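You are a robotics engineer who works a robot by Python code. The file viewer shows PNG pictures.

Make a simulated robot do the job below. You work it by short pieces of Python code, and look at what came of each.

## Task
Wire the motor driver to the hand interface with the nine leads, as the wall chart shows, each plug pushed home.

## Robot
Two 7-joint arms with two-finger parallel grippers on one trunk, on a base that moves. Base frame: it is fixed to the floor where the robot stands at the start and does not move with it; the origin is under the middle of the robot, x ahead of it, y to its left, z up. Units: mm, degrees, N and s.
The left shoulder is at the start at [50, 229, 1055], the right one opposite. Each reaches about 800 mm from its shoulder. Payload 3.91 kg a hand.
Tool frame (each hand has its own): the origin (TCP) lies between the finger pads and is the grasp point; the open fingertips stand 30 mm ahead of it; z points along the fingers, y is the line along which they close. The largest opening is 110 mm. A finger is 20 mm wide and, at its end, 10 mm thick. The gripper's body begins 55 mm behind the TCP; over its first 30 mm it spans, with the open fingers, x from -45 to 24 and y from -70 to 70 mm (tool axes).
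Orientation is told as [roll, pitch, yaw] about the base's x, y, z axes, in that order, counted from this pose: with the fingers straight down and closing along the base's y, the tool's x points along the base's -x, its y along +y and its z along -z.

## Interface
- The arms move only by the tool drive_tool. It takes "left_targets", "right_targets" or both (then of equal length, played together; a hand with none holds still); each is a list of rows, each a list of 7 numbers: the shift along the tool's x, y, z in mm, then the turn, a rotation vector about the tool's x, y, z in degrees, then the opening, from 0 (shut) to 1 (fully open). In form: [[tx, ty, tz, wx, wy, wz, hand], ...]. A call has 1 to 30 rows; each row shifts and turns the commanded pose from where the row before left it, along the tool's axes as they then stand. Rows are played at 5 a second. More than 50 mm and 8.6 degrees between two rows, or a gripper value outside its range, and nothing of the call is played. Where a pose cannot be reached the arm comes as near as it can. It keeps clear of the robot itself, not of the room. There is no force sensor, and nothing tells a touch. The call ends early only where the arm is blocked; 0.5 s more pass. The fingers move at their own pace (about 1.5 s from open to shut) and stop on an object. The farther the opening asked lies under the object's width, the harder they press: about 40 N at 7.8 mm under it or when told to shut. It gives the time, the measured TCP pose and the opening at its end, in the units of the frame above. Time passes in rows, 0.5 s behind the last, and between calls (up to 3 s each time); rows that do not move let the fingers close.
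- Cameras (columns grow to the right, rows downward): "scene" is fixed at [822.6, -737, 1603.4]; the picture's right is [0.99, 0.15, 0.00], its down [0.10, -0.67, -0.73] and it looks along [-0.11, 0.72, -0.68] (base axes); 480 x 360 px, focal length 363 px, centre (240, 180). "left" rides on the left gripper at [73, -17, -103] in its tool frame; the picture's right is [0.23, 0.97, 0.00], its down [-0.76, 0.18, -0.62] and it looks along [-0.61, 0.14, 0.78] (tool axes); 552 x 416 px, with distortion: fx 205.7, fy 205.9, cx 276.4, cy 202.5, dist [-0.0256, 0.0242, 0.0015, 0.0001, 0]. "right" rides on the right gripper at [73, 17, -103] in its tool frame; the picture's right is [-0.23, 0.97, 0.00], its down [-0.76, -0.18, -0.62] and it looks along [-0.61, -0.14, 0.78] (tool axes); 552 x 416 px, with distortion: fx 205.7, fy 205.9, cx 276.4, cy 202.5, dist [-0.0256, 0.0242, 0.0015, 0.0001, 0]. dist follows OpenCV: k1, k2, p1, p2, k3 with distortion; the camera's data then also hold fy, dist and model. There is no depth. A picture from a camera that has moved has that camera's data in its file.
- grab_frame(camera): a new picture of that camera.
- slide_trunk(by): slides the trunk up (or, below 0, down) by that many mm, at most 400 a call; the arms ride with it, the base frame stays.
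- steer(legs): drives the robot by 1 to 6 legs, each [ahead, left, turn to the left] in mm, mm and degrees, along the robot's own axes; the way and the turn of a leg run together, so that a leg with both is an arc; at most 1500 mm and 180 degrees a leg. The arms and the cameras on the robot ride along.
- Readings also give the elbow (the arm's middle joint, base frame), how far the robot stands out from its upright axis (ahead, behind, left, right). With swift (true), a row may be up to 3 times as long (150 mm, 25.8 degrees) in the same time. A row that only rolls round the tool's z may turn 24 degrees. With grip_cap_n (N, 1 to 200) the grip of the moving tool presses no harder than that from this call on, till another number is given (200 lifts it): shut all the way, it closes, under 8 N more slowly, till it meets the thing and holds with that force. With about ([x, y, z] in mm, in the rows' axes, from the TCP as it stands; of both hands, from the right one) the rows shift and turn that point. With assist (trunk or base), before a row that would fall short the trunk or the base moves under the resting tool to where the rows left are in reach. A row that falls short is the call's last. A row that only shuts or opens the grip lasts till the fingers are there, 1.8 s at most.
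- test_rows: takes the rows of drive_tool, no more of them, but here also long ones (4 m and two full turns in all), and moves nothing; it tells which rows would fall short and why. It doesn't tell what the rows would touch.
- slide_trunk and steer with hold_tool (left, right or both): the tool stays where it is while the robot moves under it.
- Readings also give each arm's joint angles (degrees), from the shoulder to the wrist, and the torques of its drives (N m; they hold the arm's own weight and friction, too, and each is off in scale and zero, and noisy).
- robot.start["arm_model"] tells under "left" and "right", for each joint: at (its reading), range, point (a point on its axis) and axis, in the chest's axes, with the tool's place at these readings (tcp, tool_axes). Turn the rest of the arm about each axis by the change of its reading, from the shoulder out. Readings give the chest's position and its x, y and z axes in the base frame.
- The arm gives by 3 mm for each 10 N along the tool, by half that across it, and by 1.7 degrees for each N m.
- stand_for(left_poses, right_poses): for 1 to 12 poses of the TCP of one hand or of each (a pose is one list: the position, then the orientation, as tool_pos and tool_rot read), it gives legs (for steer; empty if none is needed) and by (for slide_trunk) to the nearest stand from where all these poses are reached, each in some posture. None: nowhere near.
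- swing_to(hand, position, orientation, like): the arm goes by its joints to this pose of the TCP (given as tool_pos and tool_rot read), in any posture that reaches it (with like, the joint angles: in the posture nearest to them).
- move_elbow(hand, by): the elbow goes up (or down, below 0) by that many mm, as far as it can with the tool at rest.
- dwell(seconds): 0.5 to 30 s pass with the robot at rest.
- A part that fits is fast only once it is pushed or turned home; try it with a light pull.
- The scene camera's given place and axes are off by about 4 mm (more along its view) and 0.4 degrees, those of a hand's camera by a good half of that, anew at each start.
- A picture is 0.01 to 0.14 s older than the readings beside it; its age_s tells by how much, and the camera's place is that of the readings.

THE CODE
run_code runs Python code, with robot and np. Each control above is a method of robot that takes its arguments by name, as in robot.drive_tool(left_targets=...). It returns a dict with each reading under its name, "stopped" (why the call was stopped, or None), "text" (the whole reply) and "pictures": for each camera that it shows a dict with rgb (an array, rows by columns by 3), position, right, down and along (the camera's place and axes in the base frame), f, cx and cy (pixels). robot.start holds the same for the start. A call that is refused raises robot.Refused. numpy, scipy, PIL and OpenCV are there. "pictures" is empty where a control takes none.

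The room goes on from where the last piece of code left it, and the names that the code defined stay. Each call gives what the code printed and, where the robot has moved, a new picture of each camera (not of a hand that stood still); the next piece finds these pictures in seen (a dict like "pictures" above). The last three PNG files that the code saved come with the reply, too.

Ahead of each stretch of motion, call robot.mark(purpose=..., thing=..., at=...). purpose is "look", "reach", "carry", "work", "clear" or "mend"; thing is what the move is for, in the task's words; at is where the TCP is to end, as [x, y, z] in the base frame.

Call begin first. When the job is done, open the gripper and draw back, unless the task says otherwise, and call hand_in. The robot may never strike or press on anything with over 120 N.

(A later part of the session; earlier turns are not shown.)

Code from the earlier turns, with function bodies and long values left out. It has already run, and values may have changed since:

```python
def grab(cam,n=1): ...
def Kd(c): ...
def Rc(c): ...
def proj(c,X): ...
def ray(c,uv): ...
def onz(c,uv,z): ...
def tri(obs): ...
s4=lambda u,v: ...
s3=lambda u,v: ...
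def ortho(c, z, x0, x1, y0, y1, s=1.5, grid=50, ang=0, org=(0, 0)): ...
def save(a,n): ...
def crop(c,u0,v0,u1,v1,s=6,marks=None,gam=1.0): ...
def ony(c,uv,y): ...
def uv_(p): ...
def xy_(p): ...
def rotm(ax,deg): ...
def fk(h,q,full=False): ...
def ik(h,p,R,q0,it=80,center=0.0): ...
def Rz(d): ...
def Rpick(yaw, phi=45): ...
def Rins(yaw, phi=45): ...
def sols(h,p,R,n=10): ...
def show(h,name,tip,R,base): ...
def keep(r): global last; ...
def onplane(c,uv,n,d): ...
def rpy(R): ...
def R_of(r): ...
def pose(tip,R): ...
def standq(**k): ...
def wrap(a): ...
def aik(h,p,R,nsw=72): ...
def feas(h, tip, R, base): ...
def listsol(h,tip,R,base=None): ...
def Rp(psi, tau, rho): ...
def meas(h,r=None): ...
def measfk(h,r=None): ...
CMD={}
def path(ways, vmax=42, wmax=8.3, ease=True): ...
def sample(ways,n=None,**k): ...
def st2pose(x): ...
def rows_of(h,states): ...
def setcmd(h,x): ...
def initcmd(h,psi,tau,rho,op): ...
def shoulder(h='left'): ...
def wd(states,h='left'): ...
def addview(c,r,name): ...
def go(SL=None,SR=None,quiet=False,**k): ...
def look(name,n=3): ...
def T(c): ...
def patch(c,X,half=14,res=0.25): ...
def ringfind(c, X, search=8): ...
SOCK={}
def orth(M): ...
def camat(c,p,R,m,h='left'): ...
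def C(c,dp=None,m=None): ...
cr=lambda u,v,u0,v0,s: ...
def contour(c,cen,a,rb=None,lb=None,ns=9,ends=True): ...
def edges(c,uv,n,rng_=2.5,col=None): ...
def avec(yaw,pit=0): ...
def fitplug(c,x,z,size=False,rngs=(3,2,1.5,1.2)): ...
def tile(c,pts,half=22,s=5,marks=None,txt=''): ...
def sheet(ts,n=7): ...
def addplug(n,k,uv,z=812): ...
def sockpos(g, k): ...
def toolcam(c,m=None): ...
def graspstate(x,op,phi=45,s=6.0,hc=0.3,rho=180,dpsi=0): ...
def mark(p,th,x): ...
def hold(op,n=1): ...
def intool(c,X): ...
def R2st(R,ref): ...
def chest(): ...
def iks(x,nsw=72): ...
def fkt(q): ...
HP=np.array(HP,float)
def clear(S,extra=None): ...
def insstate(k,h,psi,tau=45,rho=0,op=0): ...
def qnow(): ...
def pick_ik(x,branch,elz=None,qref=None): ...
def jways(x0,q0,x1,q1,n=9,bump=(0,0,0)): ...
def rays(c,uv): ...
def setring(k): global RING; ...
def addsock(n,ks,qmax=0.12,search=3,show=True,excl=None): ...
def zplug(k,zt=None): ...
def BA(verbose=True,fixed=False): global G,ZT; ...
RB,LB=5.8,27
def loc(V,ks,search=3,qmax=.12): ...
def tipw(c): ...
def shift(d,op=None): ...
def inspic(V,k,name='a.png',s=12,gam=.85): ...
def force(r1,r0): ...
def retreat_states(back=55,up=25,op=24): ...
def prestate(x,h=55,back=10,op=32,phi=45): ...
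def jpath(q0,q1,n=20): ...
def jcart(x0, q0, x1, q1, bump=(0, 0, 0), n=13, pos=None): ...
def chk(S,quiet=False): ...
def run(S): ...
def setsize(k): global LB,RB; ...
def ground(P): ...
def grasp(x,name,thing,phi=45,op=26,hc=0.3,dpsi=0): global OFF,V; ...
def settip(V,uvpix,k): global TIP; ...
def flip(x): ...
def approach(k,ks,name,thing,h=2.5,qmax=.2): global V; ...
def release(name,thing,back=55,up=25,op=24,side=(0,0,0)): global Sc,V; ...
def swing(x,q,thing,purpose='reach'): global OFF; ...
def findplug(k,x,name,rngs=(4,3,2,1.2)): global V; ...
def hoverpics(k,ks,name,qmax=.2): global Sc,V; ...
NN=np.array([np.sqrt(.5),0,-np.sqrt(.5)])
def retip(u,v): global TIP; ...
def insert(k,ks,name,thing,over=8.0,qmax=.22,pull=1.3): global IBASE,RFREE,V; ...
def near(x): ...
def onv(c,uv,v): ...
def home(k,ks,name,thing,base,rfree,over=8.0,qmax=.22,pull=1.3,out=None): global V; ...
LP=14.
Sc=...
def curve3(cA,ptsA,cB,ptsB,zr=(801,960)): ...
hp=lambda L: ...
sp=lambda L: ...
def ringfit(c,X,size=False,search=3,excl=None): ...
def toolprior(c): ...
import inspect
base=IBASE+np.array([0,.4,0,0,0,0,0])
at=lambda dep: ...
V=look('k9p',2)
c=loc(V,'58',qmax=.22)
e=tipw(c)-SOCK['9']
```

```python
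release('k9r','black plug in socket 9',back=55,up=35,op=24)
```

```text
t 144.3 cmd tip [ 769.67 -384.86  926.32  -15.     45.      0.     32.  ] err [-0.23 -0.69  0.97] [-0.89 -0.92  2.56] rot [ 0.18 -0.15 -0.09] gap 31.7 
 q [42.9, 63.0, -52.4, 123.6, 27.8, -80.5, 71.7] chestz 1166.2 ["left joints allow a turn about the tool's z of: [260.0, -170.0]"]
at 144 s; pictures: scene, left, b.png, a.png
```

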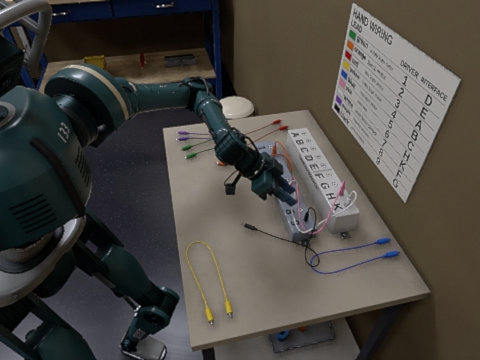

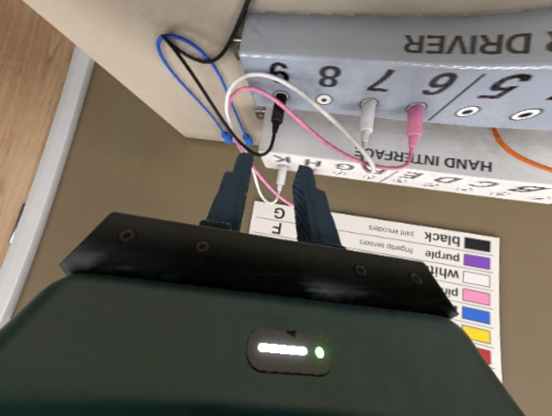

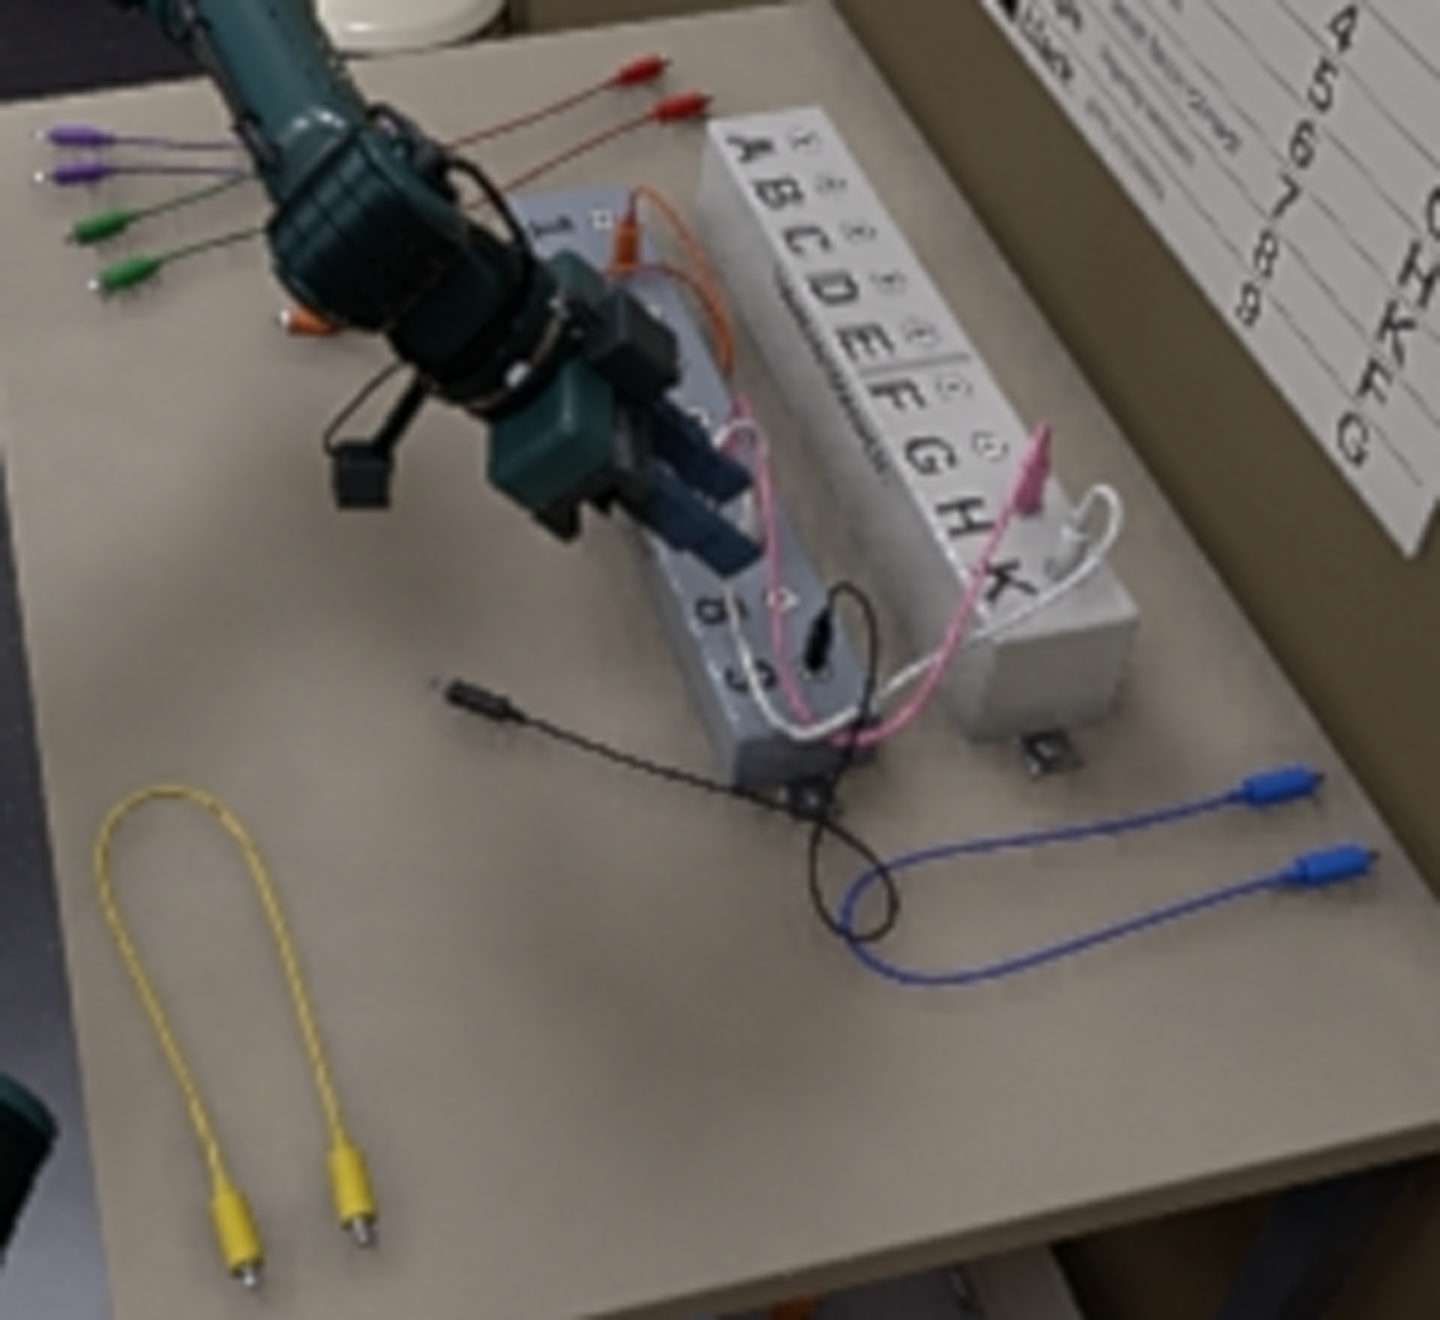

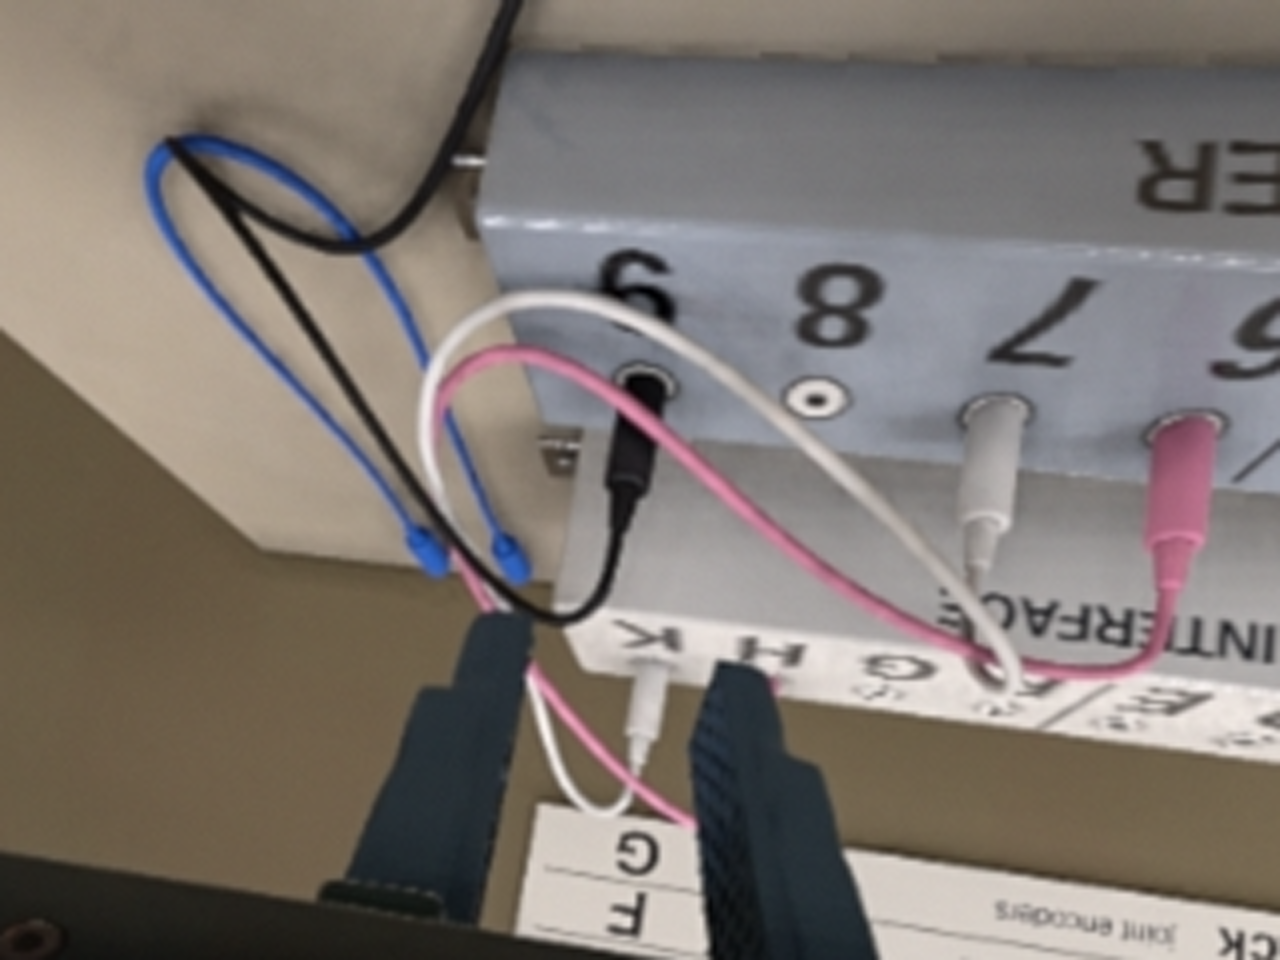

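```python
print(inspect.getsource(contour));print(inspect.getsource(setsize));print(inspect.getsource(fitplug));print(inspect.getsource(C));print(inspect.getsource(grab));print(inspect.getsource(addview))
setsize('k')
c=loc(V,'458',qmax=.22)
m=np.vstack([contour(c,SOCK[k]+[0,0,LB/2],np.array([0,0,-1.]))[0] for k in '679'])
save(crop(V,255,80,435,165,8,m,.8),'a.png')
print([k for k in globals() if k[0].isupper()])
```

```text
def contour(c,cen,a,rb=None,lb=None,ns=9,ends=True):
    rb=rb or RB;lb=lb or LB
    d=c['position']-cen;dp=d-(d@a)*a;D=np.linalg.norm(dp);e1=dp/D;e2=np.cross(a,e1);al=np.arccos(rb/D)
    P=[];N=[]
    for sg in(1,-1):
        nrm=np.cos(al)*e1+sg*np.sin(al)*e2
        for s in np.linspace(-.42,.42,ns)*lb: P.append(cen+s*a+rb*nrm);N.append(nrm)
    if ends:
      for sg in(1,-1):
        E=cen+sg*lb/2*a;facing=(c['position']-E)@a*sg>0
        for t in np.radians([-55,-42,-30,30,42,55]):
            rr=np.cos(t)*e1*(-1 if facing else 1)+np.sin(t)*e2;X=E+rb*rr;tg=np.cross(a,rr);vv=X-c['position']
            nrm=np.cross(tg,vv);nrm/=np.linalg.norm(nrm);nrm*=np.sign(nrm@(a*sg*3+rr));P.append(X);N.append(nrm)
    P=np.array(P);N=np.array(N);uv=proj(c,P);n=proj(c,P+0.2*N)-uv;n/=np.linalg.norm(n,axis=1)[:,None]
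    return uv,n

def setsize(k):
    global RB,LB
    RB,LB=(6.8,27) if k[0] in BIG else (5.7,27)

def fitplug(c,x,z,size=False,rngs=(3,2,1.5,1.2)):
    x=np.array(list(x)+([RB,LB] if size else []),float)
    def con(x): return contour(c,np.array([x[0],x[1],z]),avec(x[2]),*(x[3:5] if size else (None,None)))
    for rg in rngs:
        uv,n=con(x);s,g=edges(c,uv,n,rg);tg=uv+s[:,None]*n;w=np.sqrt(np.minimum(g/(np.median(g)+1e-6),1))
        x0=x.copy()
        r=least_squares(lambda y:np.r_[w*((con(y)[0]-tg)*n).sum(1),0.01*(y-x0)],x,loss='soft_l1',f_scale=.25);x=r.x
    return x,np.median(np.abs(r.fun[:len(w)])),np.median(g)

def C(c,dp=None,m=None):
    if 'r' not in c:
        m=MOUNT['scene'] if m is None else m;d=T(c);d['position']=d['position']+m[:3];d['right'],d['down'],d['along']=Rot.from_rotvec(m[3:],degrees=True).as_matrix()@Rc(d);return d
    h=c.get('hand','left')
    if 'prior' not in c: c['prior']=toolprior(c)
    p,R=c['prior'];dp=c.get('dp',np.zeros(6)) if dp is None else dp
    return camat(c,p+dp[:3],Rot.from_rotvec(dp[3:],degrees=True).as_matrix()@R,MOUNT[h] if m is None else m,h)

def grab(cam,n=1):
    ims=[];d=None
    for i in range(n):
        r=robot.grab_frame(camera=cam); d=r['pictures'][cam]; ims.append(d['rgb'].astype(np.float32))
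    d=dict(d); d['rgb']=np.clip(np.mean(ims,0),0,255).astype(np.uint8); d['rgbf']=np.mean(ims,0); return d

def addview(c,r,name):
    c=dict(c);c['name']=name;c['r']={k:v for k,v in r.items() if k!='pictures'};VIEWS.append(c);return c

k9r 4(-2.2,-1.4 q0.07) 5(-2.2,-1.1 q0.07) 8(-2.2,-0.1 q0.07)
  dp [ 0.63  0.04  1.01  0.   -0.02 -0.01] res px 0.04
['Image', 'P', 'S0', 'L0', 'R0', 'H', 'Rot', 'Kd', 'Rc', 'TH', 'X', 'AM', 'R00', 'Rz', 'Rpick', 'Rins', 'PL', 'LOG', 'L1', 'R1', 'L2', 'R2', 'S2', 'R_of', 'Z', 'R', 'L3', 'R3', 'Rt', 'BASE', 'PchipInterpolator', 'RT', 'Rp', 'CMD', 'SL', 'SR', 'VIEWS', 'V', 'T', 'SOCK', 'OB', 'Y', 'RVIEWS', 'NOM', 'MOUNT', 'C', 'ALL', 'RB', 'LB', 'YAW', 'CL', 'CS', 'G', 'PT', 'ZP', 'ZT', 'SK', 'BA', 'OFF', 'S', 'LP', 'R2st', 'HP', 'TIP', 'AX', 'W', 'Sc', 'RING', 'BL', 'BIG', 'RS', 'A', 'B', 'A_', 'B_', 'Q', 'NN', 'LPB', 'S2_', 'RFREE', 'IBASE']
at 144 s; pictures: a.png
```

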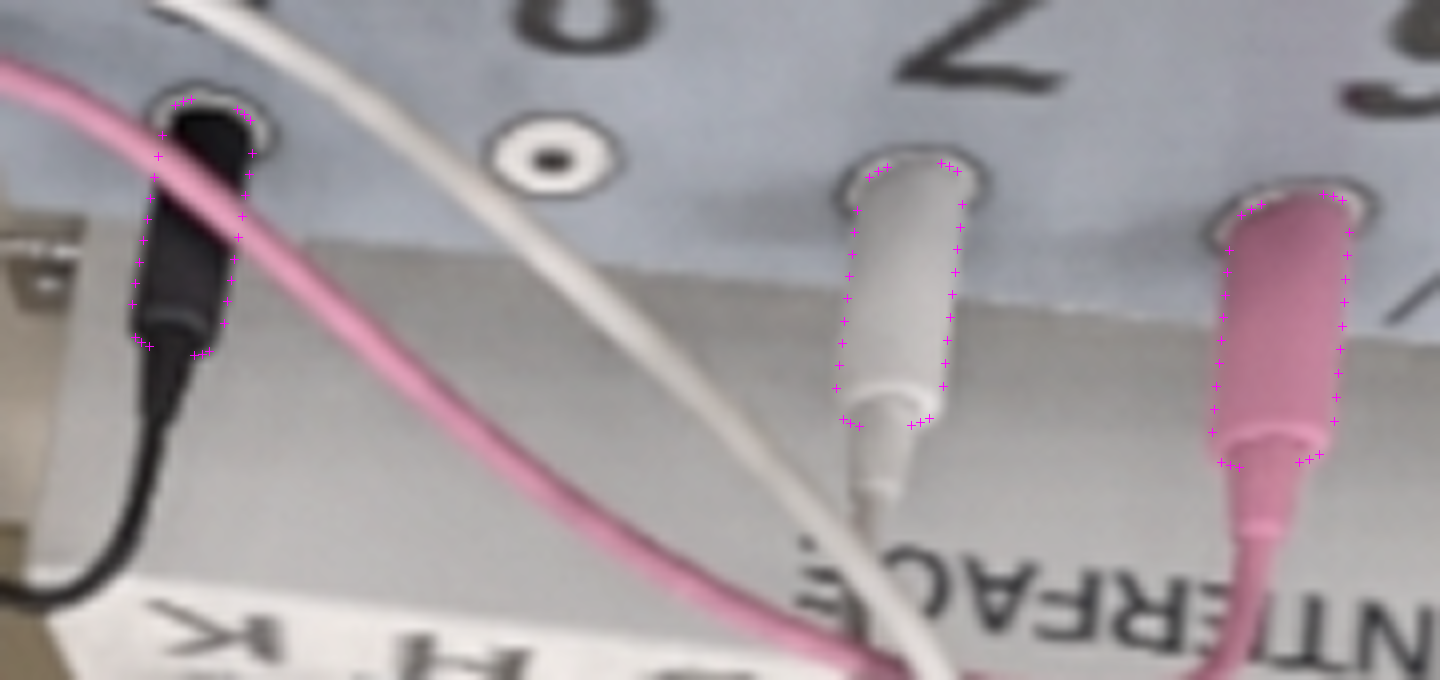

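```python
def rim(c,k,h,rb):
    d=c['position']-SOCK[k];d[2]=0;d/=np.linalg.norm(d);e=np.cross([0,0,1],d)
    return proj(c,[SOCK[k]+[0,0,h]+rb*(np.cos(t)*d+np.sin(t)*e) for t in np.radians([-60,-30,0,30,60])])
m=np.vstack([rim(c,k,27,5.7) for k in '679'])
save(crop(V,262,105,430,150,10,m,.6),'a.png')
cs=C(Sc);a=onz(cs,cr(447,687,170,110,6),zplug('k'));b=onz(cs,cr(510,711,170,110,6),zplug('k'));print(a,b,(a+b)/2,np.degrees(np.arctan2(*(a-b)[1::-1])))
save(crop(Sc,225,205,275,245,20),'b.png')
```

```text
[ 651.75 -343.77  806.81] [ 676.76 -364.36  806.81] [ 664.26 -354.07  806.81] 140.54076896174084
at 144 s; pictures: a.png, b.png
```

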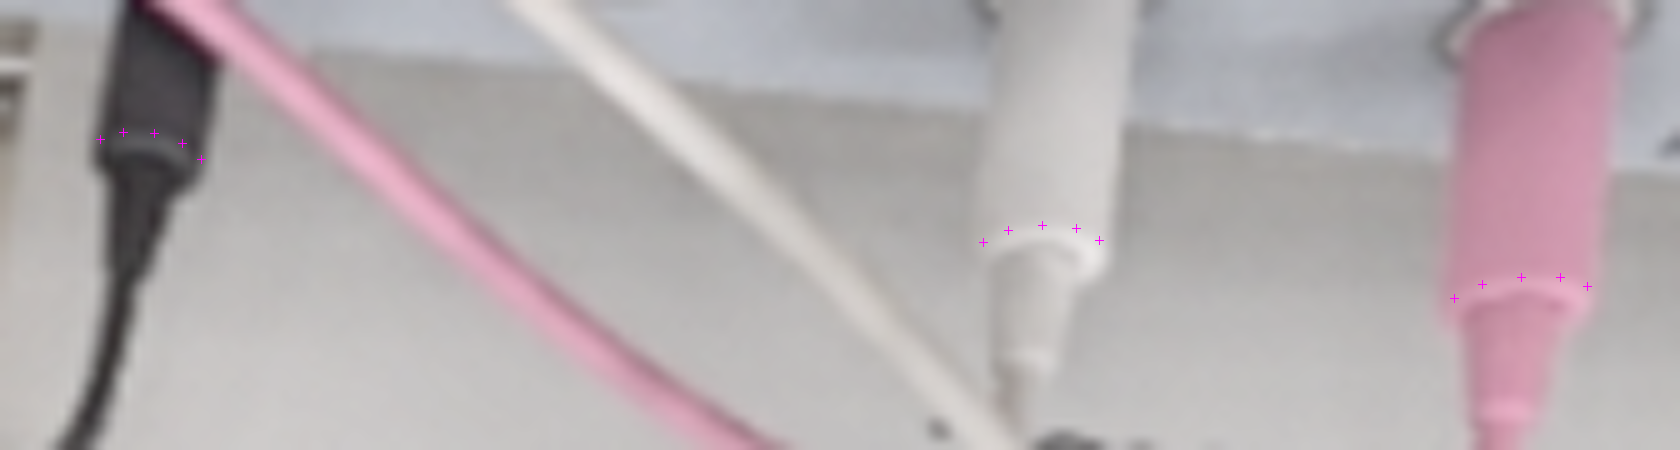

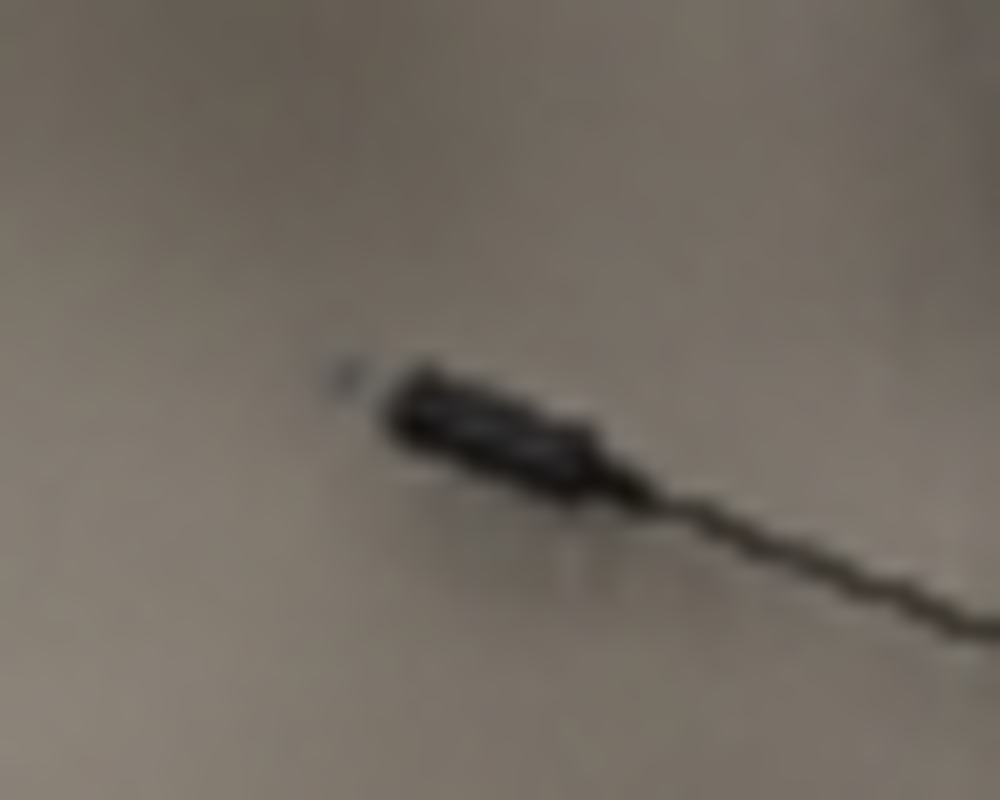

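```python
a=onz(cs,cr(392,402,225,205,20),zplug('k'));b=onz(cs,cr(592,470,225,205,20),zplug('k'));print(a,b,(a+b)/2,np.degrees(np.arctan2(*(a-b)[1::-1])))
xk=np.r_[(a+b)[:2]/2,np.degrees(np.arctan2(*(a-b)[1::-1]))]
print(HP.shape,HP.min(0),HP.max(0)); print(HP.round().tolist())
g_=near(graspstate(xk,26));p_=near(prestate(xk));print(g_,p_)
p,R=st2pose(g_);P=p+HP@R.T
for q,h in zip(P.round(),HP.round()):
    if q[0]>730 and q[2]<900: print(q,h)
```

```text
[ 651.41 -345.71  806.81] [ 675.58 -363.87  806.81] [ 663.49 -354.79  806.81] 143.08047203100602
(42, 3) [ -50.  -72. -230.] [100.  72.  30.]
[[-10.0, -20.0, 30.0], [-10.0, 20.0, 30.0], [-10.0, -28.0, 5.0], [-10.0, 28.0, 5.0], [10.0, -20.0, 30.0], [10.0, 20.0, 30.0], [10.0, -28.0, 5.0], [10.0, 28.0, 5.0], [-45.0, -72.0, -55.0], [-45.0, -72.0, -110.0], [-45.0, 0.0, -55.0], [-45.0, 0.0, -110.0], [-45.0, 72.0, -55.0], [-45.0, 72.0, -110.0], [24.0, -72.0, -55.0], [24.0, -72.0, -110.0], [24.0, 0.0, -55.0], [24.0, 0.0, -110.0], [24.0, 72.0, -55.0], [24.0, 72.0, -110.0], [70.0, -35.0, -95.0], [70.0, 0.0, -95.0], [100.0, -35.0, -115.0], [100.0, 0.0, -115.0], [85.0, -35.0, -135.0], [85.0, 0.0, -135.0], [50.0, 0.0, -140.0], [50.0, 0.0, -230.0], [35.0, 35.0, -140.0], [35.0, 35.0, -230.0], [0.0, 50.0, -140.0], [0.0, 50.0, -230.0], [-35.0, 35.0, -140.0], [-35.0, 35.0, -230.0], [-50.0, 0.0, -140.0], [-50.0, 0.0, -230.0], [-35.0, -35.0, -140.0], [-35.0, -35.0, -230.0], [-0.0, -50.0, -140.0], [-0.0, -50.0, -230.0], [35.0, -35.0, -140.0], [35.0, -35.0, -230.0]]
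[ 662.93 -354.55  807.98  143.08   45.   -180.     26.  ] [ 670.93 -360.56  862.98  143.08   45.   -180.     32.  ]
[ 736. -410.  836.] [-45.   0. -55.]
[ 768. -433.  875.] [ -45.    0. -110.]
[ 780. -352.  836.] [-45.  72. -55.]
[ 811. -376.  875.] [ -45.   72. -110.]
[ 741. -323.  885.] [ 24.  72. -55.]
[ 787. -448.  893.] [ -50.    0. -140.]
at 144 s; pictures: none, as the robot has not moved
```

```python
Sc=grab('scene',4);cs=C(Sc);c=C(V)
def boxpts(x0,x1,y0,y1,z0,z1,n=8):
    P=[]
    for t in np.linspace(0,1,n):
        for a in(0,1):
            for b in(0,1):
                P+= [[x0+(x1-x0)*t,(y0,y1)[a],(z0,z1)[b]],[(x0,x1)[a],y0+(y1-y0)*t,(z0,z1)[b]],[(x0,x1)[a],(y0,y1)[b],z0+(z1-z0)*t]]
    return np.array(P)
m=proj(cs,c['tp']+boxpts(-45,24,-70,70,-85,-55)@c['tR'].T)
save(np.hstack([crop(Sc,235,135,305,215,11,None,.55),crop(Sc,235,135,305,215,11,m,.55)]),'a.png')
```

```text
at 144 s; pictures: a.png
```

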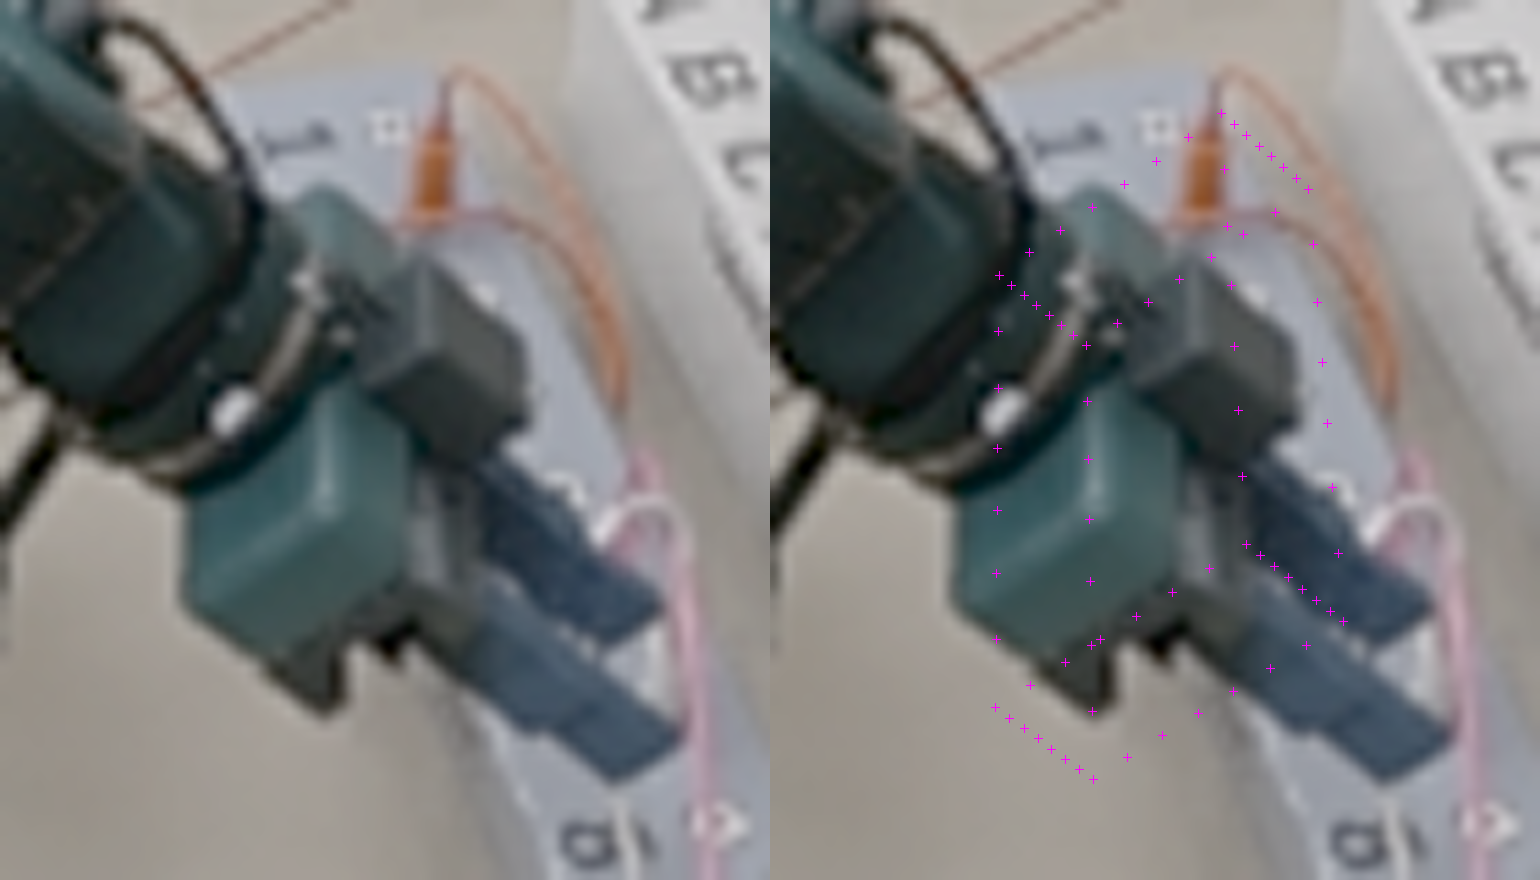

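```python
m=proj(cs,c['tp']+np.vstack([boxpts(-25,25,-58,58,-110,-60),boxpts(-45,-25,-22,22,-90,-55,4)])@c['tR'].T)
save(crop(Sc,235,135,305,215,11,m,.55),'a.png')
HP0=HP.copy()
HP=np.vstack([HP0[:8],boxpts(-25,25,-62,62,-110,-55,3),boxpts(-46,-25,-24,24,-92,-55,2),HP0[20:]])
g_=near(graspstate(xk,26));g_=flip(g_);g_[5]=wrap(g_[5]);p_=flip(near(prestate(xk)));p_[5]=wrap(p_[5]);print(g_,p_)
p,R=st2pose(g_);P=p+HP@R.T
for q,h in zip(P.round(),HP.round()):
    if q[0]>745 and q[2]<865: print(q,h)
x0=CMD['left']['x']
S=sample([x0,[715,-372,925,-25,5,0,32],p_]);print(clear(S),wd(S),clear([g_]),wd([g_]));chk(np.vstack([S,g_]))
```

```text
[ 662.93 -354.55  807.98  -36.92  -45.      0.     26.  ] [ 670.93 -360.56  862.98  -36.92  -45.      0.     32.  ]
[ 762. -352.  850.] [-25.  62. -55.]
[ 762. -352.  850.] [-25.  62. -55.]
[ 762. -352.  850.] [-25.  62. -55.]
[ 772. -407.  862.] [-46.  24. -92.]
[ 772. -407.  862.] [-46.  24. -92.]
[ 751. -391.  836.] [-46.  24. -55.]
[ 772. -407.  862.] [-46.  24. -92.]
[ 751. -391.  836.] [-46.  24. -55.]
[ 751. -391.  836.] [-46.  24. -55.]
[92, 90, 121, 122, 122, 122, 117, 108, 97, 84, 70, 55] [329 338 352 368 387 407 428 450 472 494 517 540] [0] [549]
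13 rows; every row is in reach
at 144 s; pictures: scene, a.png
```

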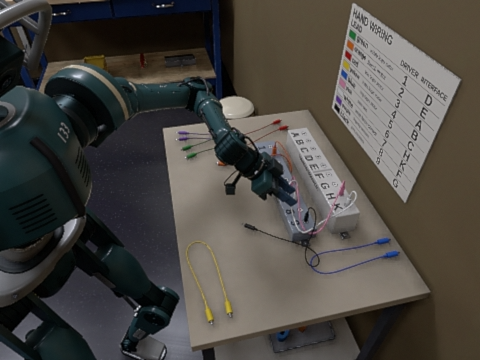

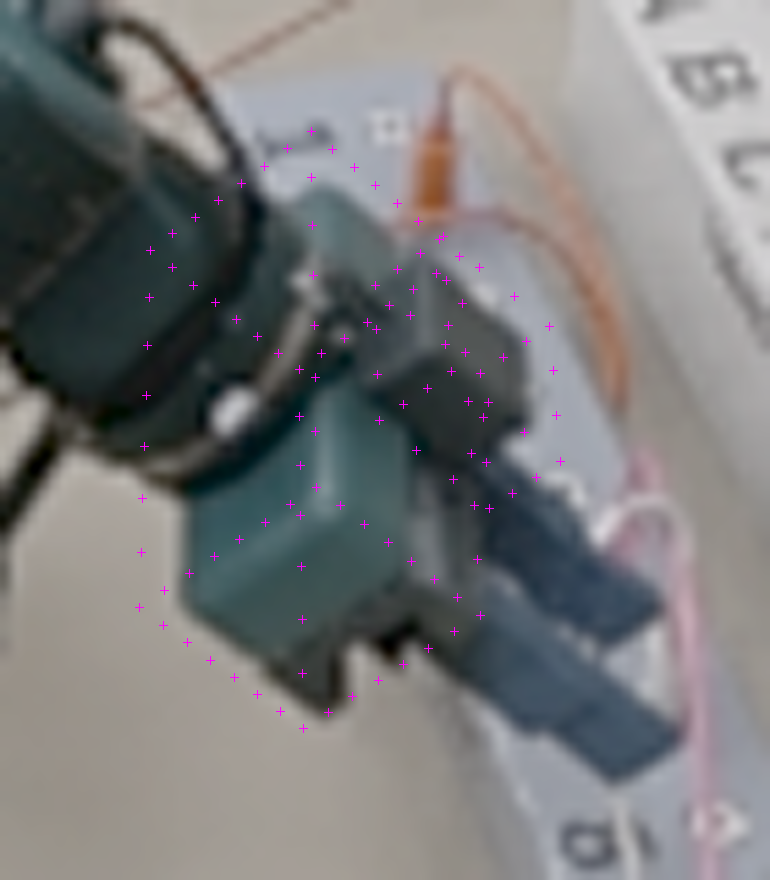

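```python
mark('reach','second plug of the black lead',p_);go(S)
xk=findplug('k',xk,'k2pre');Sc=grab('scene',1);save(crop(Sc,170,110,410,330,5),'b.png')
```

```text
t 147.2 cmd tip [ 670.93 -360.56  862.98  -36.92  -45.      0.     32.  ] err [-0.47 -1.    2.31] [-0.53 -2.11  2.18] rot [ 0.06 -0.04  0.05] gap 31.7 
 q [75.7, 35.9, -93.0, 63.5, 103.5, -115.6, 26.3] chestz 1167.9 ["left joints allow a turn about the tool's z of: [190.0, -150.0]"]
[ 664.31 -354.66  140.85] 0.09288427307123806 sized [ 664.37 -354.7   140.61    5.64   27.64] 0.051093558159257306 off [-0.3  -0.71  2.19]
at 147 s; pictures: scene, left, a.png, b.png
```

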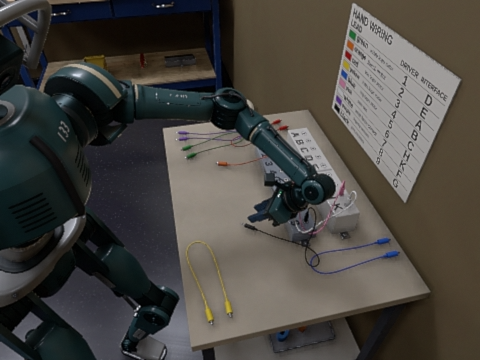

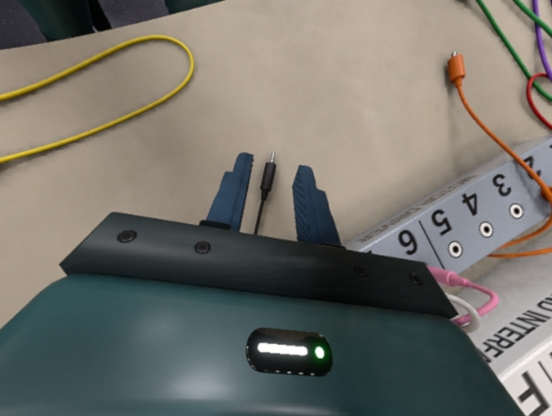

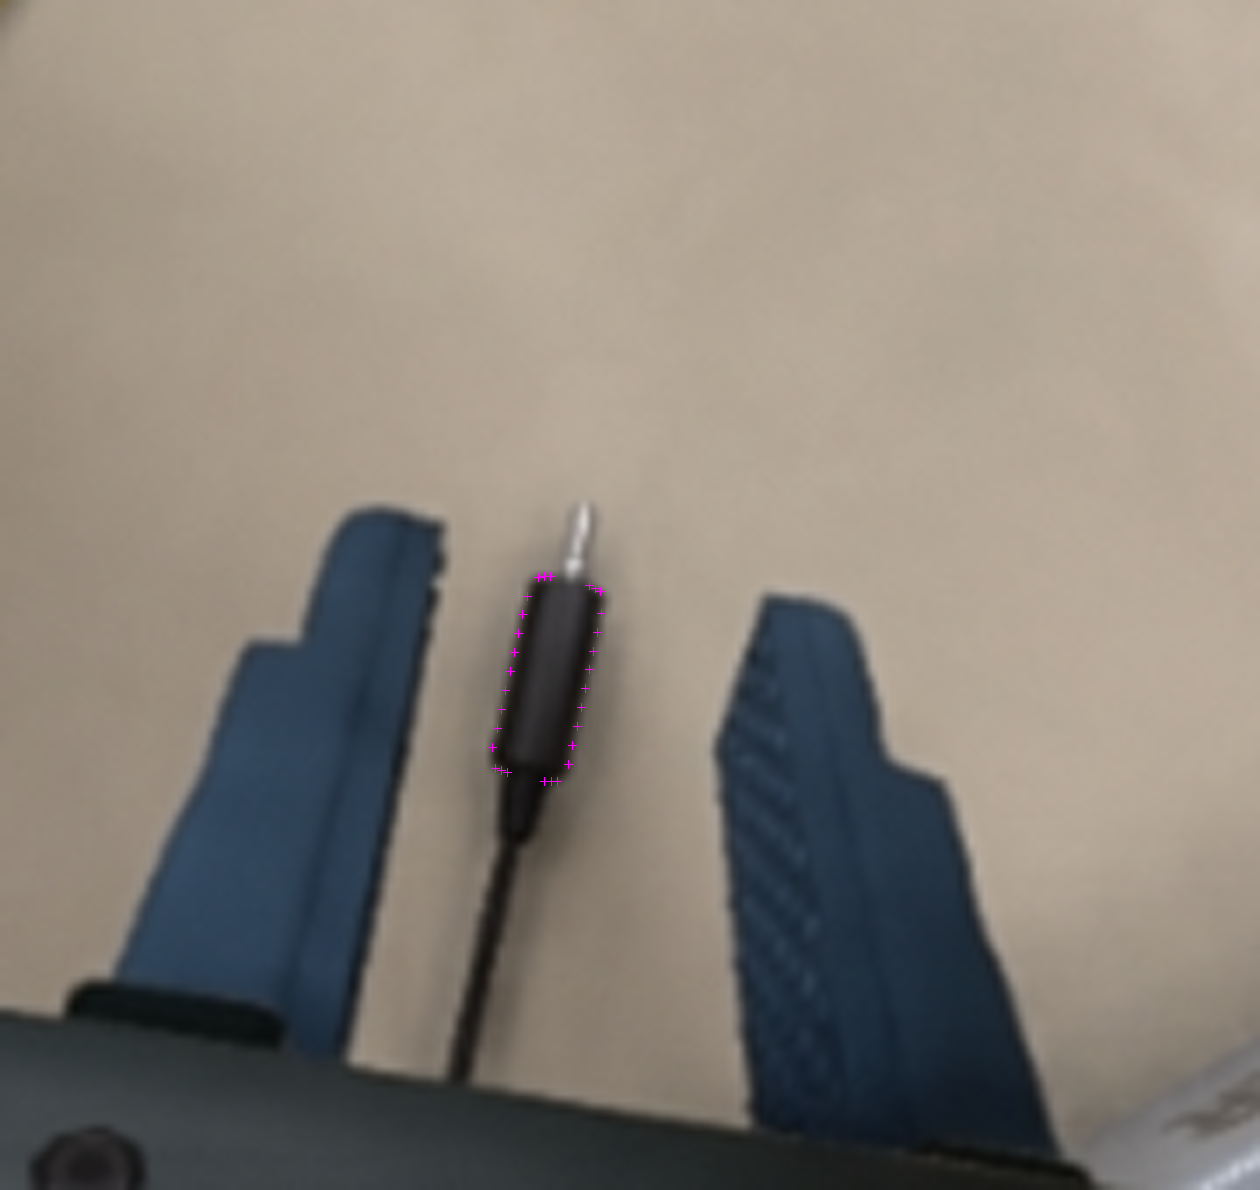

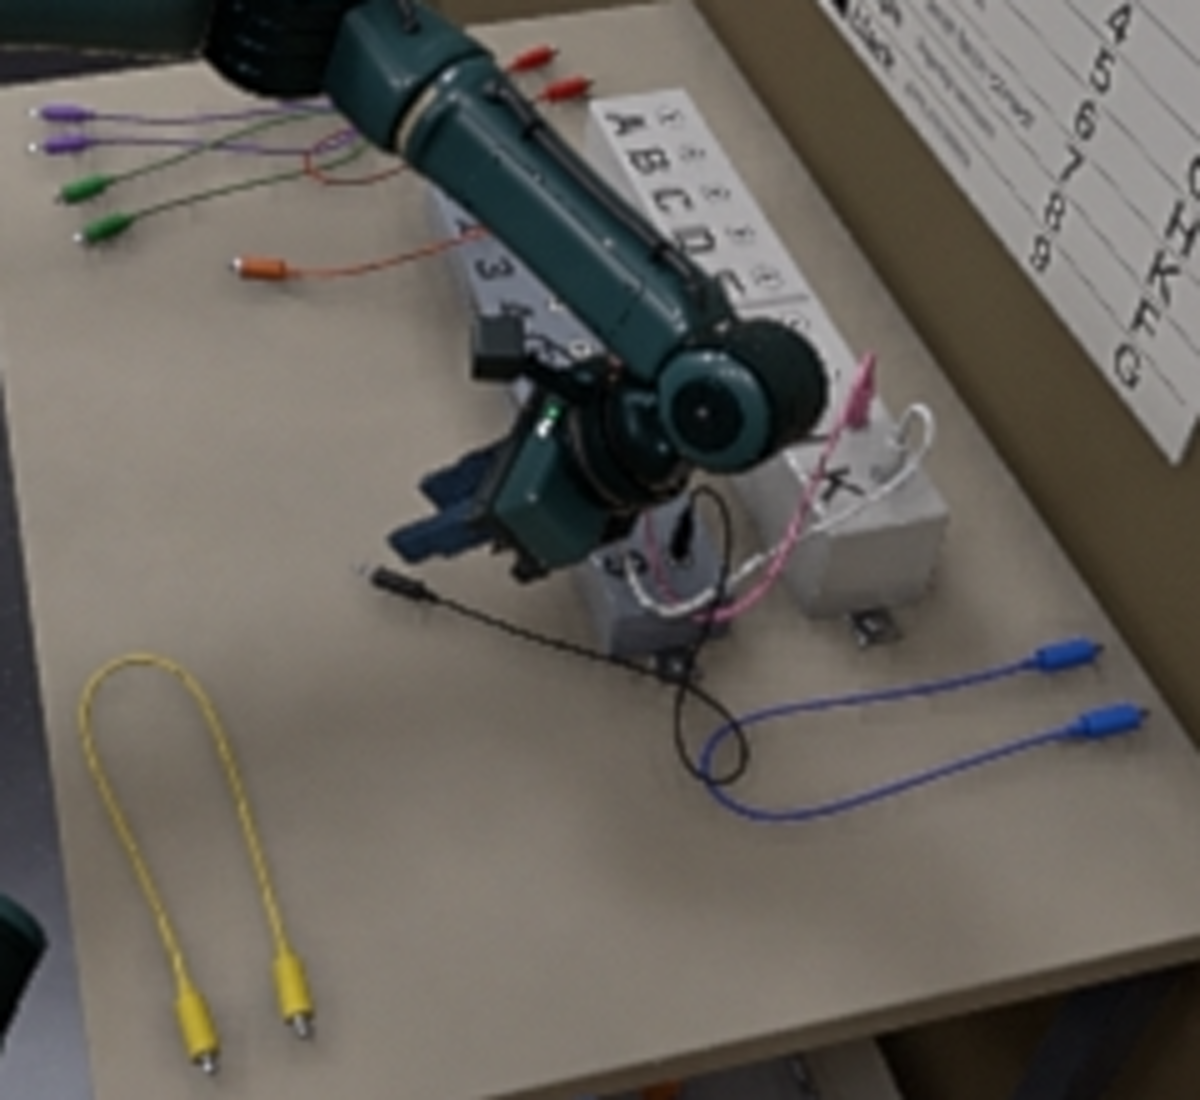

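```python
LP=14.;TIP=np.array([18.3,0,49.3]);print(near(graspstate(xk,26)))
grasp(xk,'k2g','second plug of the black lead');Sc=grab('scene',1);save(crop(Sc,220,150,380,290,7),'b.png')
```

```text
[ 663.85 -354.42  807.98  -39.39  -45.      0.     26.  ]
5 rows; every row is in reach
t 148.9 cmd tip [ 663.85 -353.31  806.09  -39.39  -45.      0.      0.  ] err [-0.54 -0.15  1.5 ] [-0.87  0.33  0.95] rot [ 0.    0.   -0.11] gap 10.0 
 q [75.2, 33.1, -104.2, 60.3, 106.0, -106.8, 20.6] chestz 1165.1 ["left joints allow a turn about the tool's z of: [190.0, -150.0]"]
off [-0.76 -0.34  0.58]
at 149 s; pictures: scene, left, a.png, b.png
```

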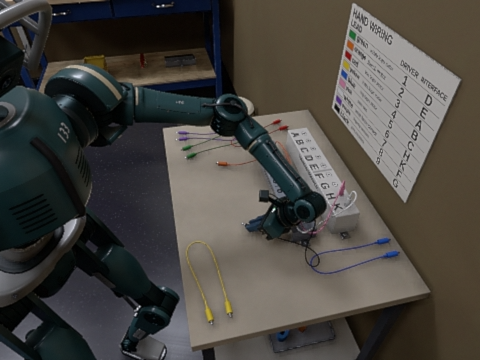

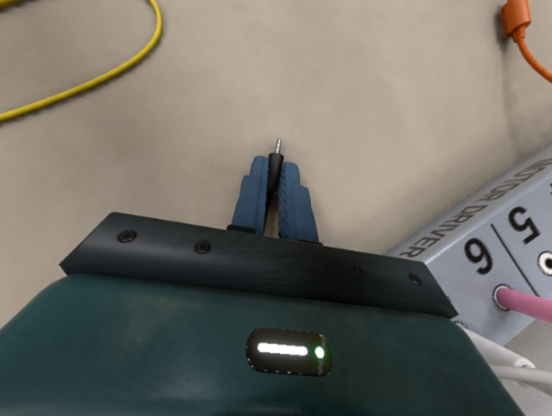

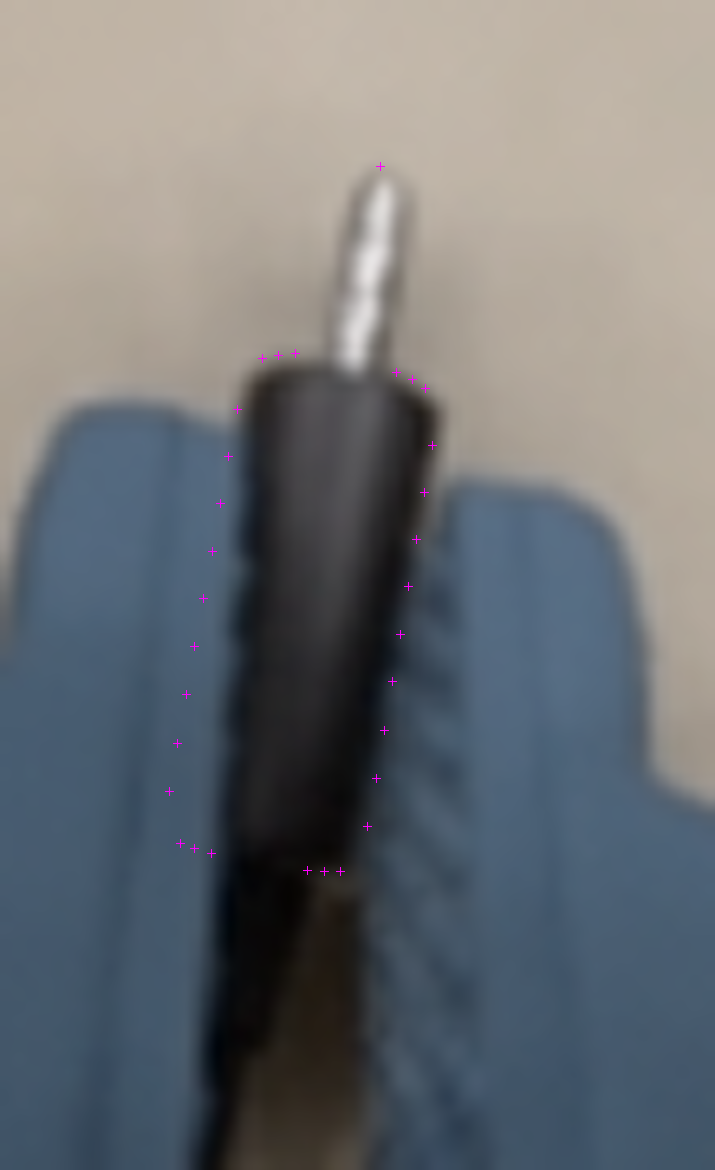

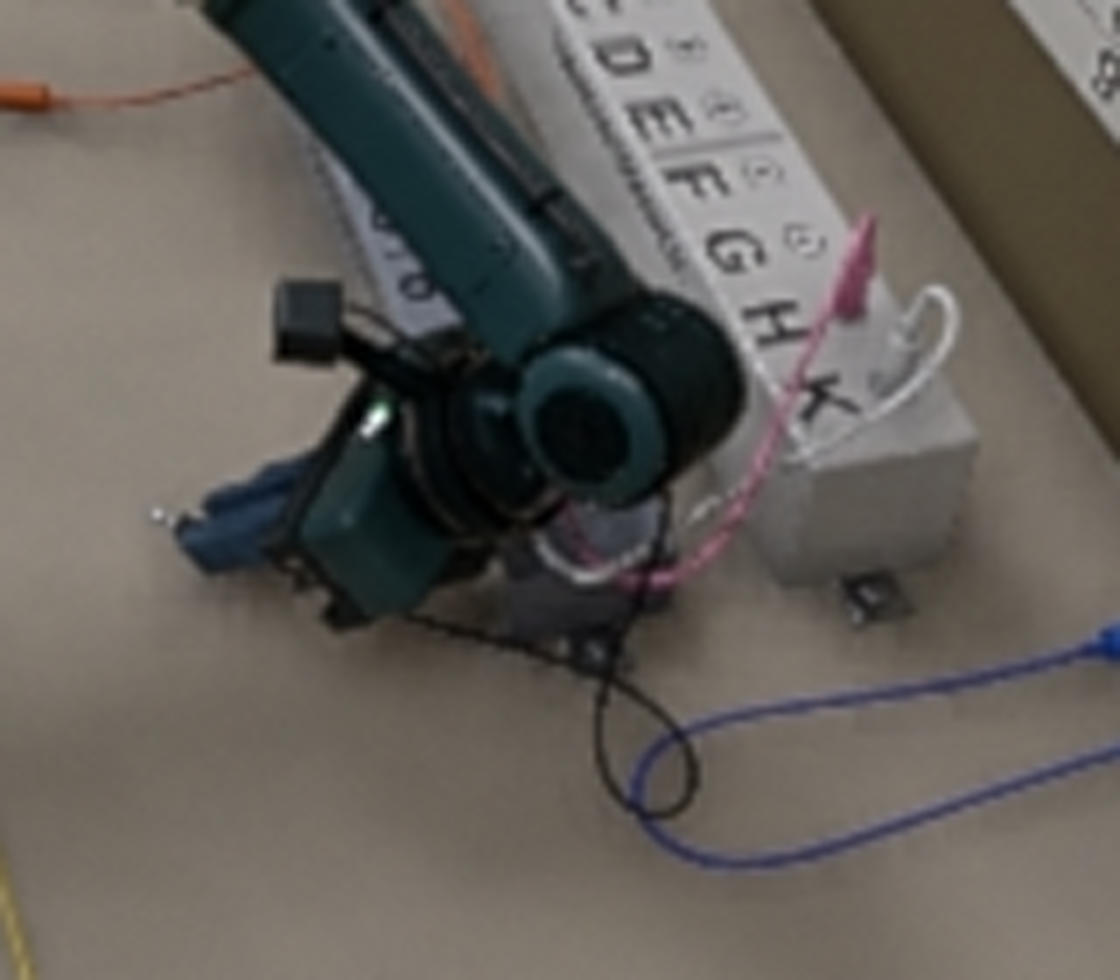

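```python
settip(V,cr(384,176,250,125,13),'k');print(NN@TIP)
OFF=np.array([-.3,-.5,1.2]);x0=CMD['left']['x'];e=insstate('G',6,-65);print(e)
S=sample([x0,x0+[3,-2,55,0,6,0,0],[735,-350,965,-46,2,0,0],[850,-325,990,-58,35,0,0],e+[-4,1,42,0,0,0,0],e+[0,0,10,0,0,0,0]]);S=np.vstack([S,e]);print(clear(S,TIP),wd(S));print(S.round()[:,:5].tolist())
if chk(S):
    mark('carry','second plug of the black lead to socket G',e);run(S);hoverpics('G','CDEF','kGh')
```

```text
TIP [18.25  0.26 48.06]
-21.076572474526362
[ 923.87 -313.03  906.22  -65.     45.      0.      0.  ]
[37, 75, 100, 117, 130, 140, 128, 133, 119, 123, 143, 77, 54, 15, 5] [525 496 473 453 437 424 414 409 412 424 448 484 520 533 535]
[[665.0, -355.0, 845.0, -39.0, -41.0], [671.0, -355.0, 882.0, -40.0, -34.0], [681.0, -355.0, 909.0, -41.0, -26.0], [694.0, -354.0, 929.0, -42.0, -19.0], [708.0, -352.0, 946.0, -43.0, -11.0], [724.0, -351.0, 959.0, -45.0, -3.0], [742.0, -349.0, 968.0, -47.0, 5.0], [763.0, -345.0, 976.0, -49.0, 13.0], [788.0, -339.0, 983.0, -52.0, 20.0], [816.0, -332.0, 988.0, -54.0, 28.0], [849.0, -325.0, 990.0, -58.0, 35.0], [886.0, -318.0, 979.0, -62.0, 41.0], [916.0, -312.0, 955.0, -65.0, 45.0], [924.0, -313.0, 916.0, -65.0, 45.0], [924.0, -313.0, 906.0, -65.0, 45.0]]
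15 rows; every row is in reach
t 152.3 cmd tip [ 923.87 -313.03  906.22  -65.     45.      0.      0.  ] err [ 0.48 -0.94  1.37] [ 1.19  0.22 -0.1 ] rot [0.09 0.04 0.2 ] gap 10.0 
 q [73.5, 68.4, -86.0, 65.6, 125.1, -43.9, -54.0] chestz 1165.2 ["left joints allow a turn about the tool's z of: [120.0, -240.0]"]
kGh E(0.2,0.7 q0.11) F(-0.0,1.0 q0.08)
  dp [-0.37 -0.59  0.28 -0.02  0.    0.02] res px 0.12
tip-socket [-0.09 -0.31  5.97] off [-0.42 -0.89  1.2 ]
at 152 s; pictures: scene, left, a.png, b.png
```

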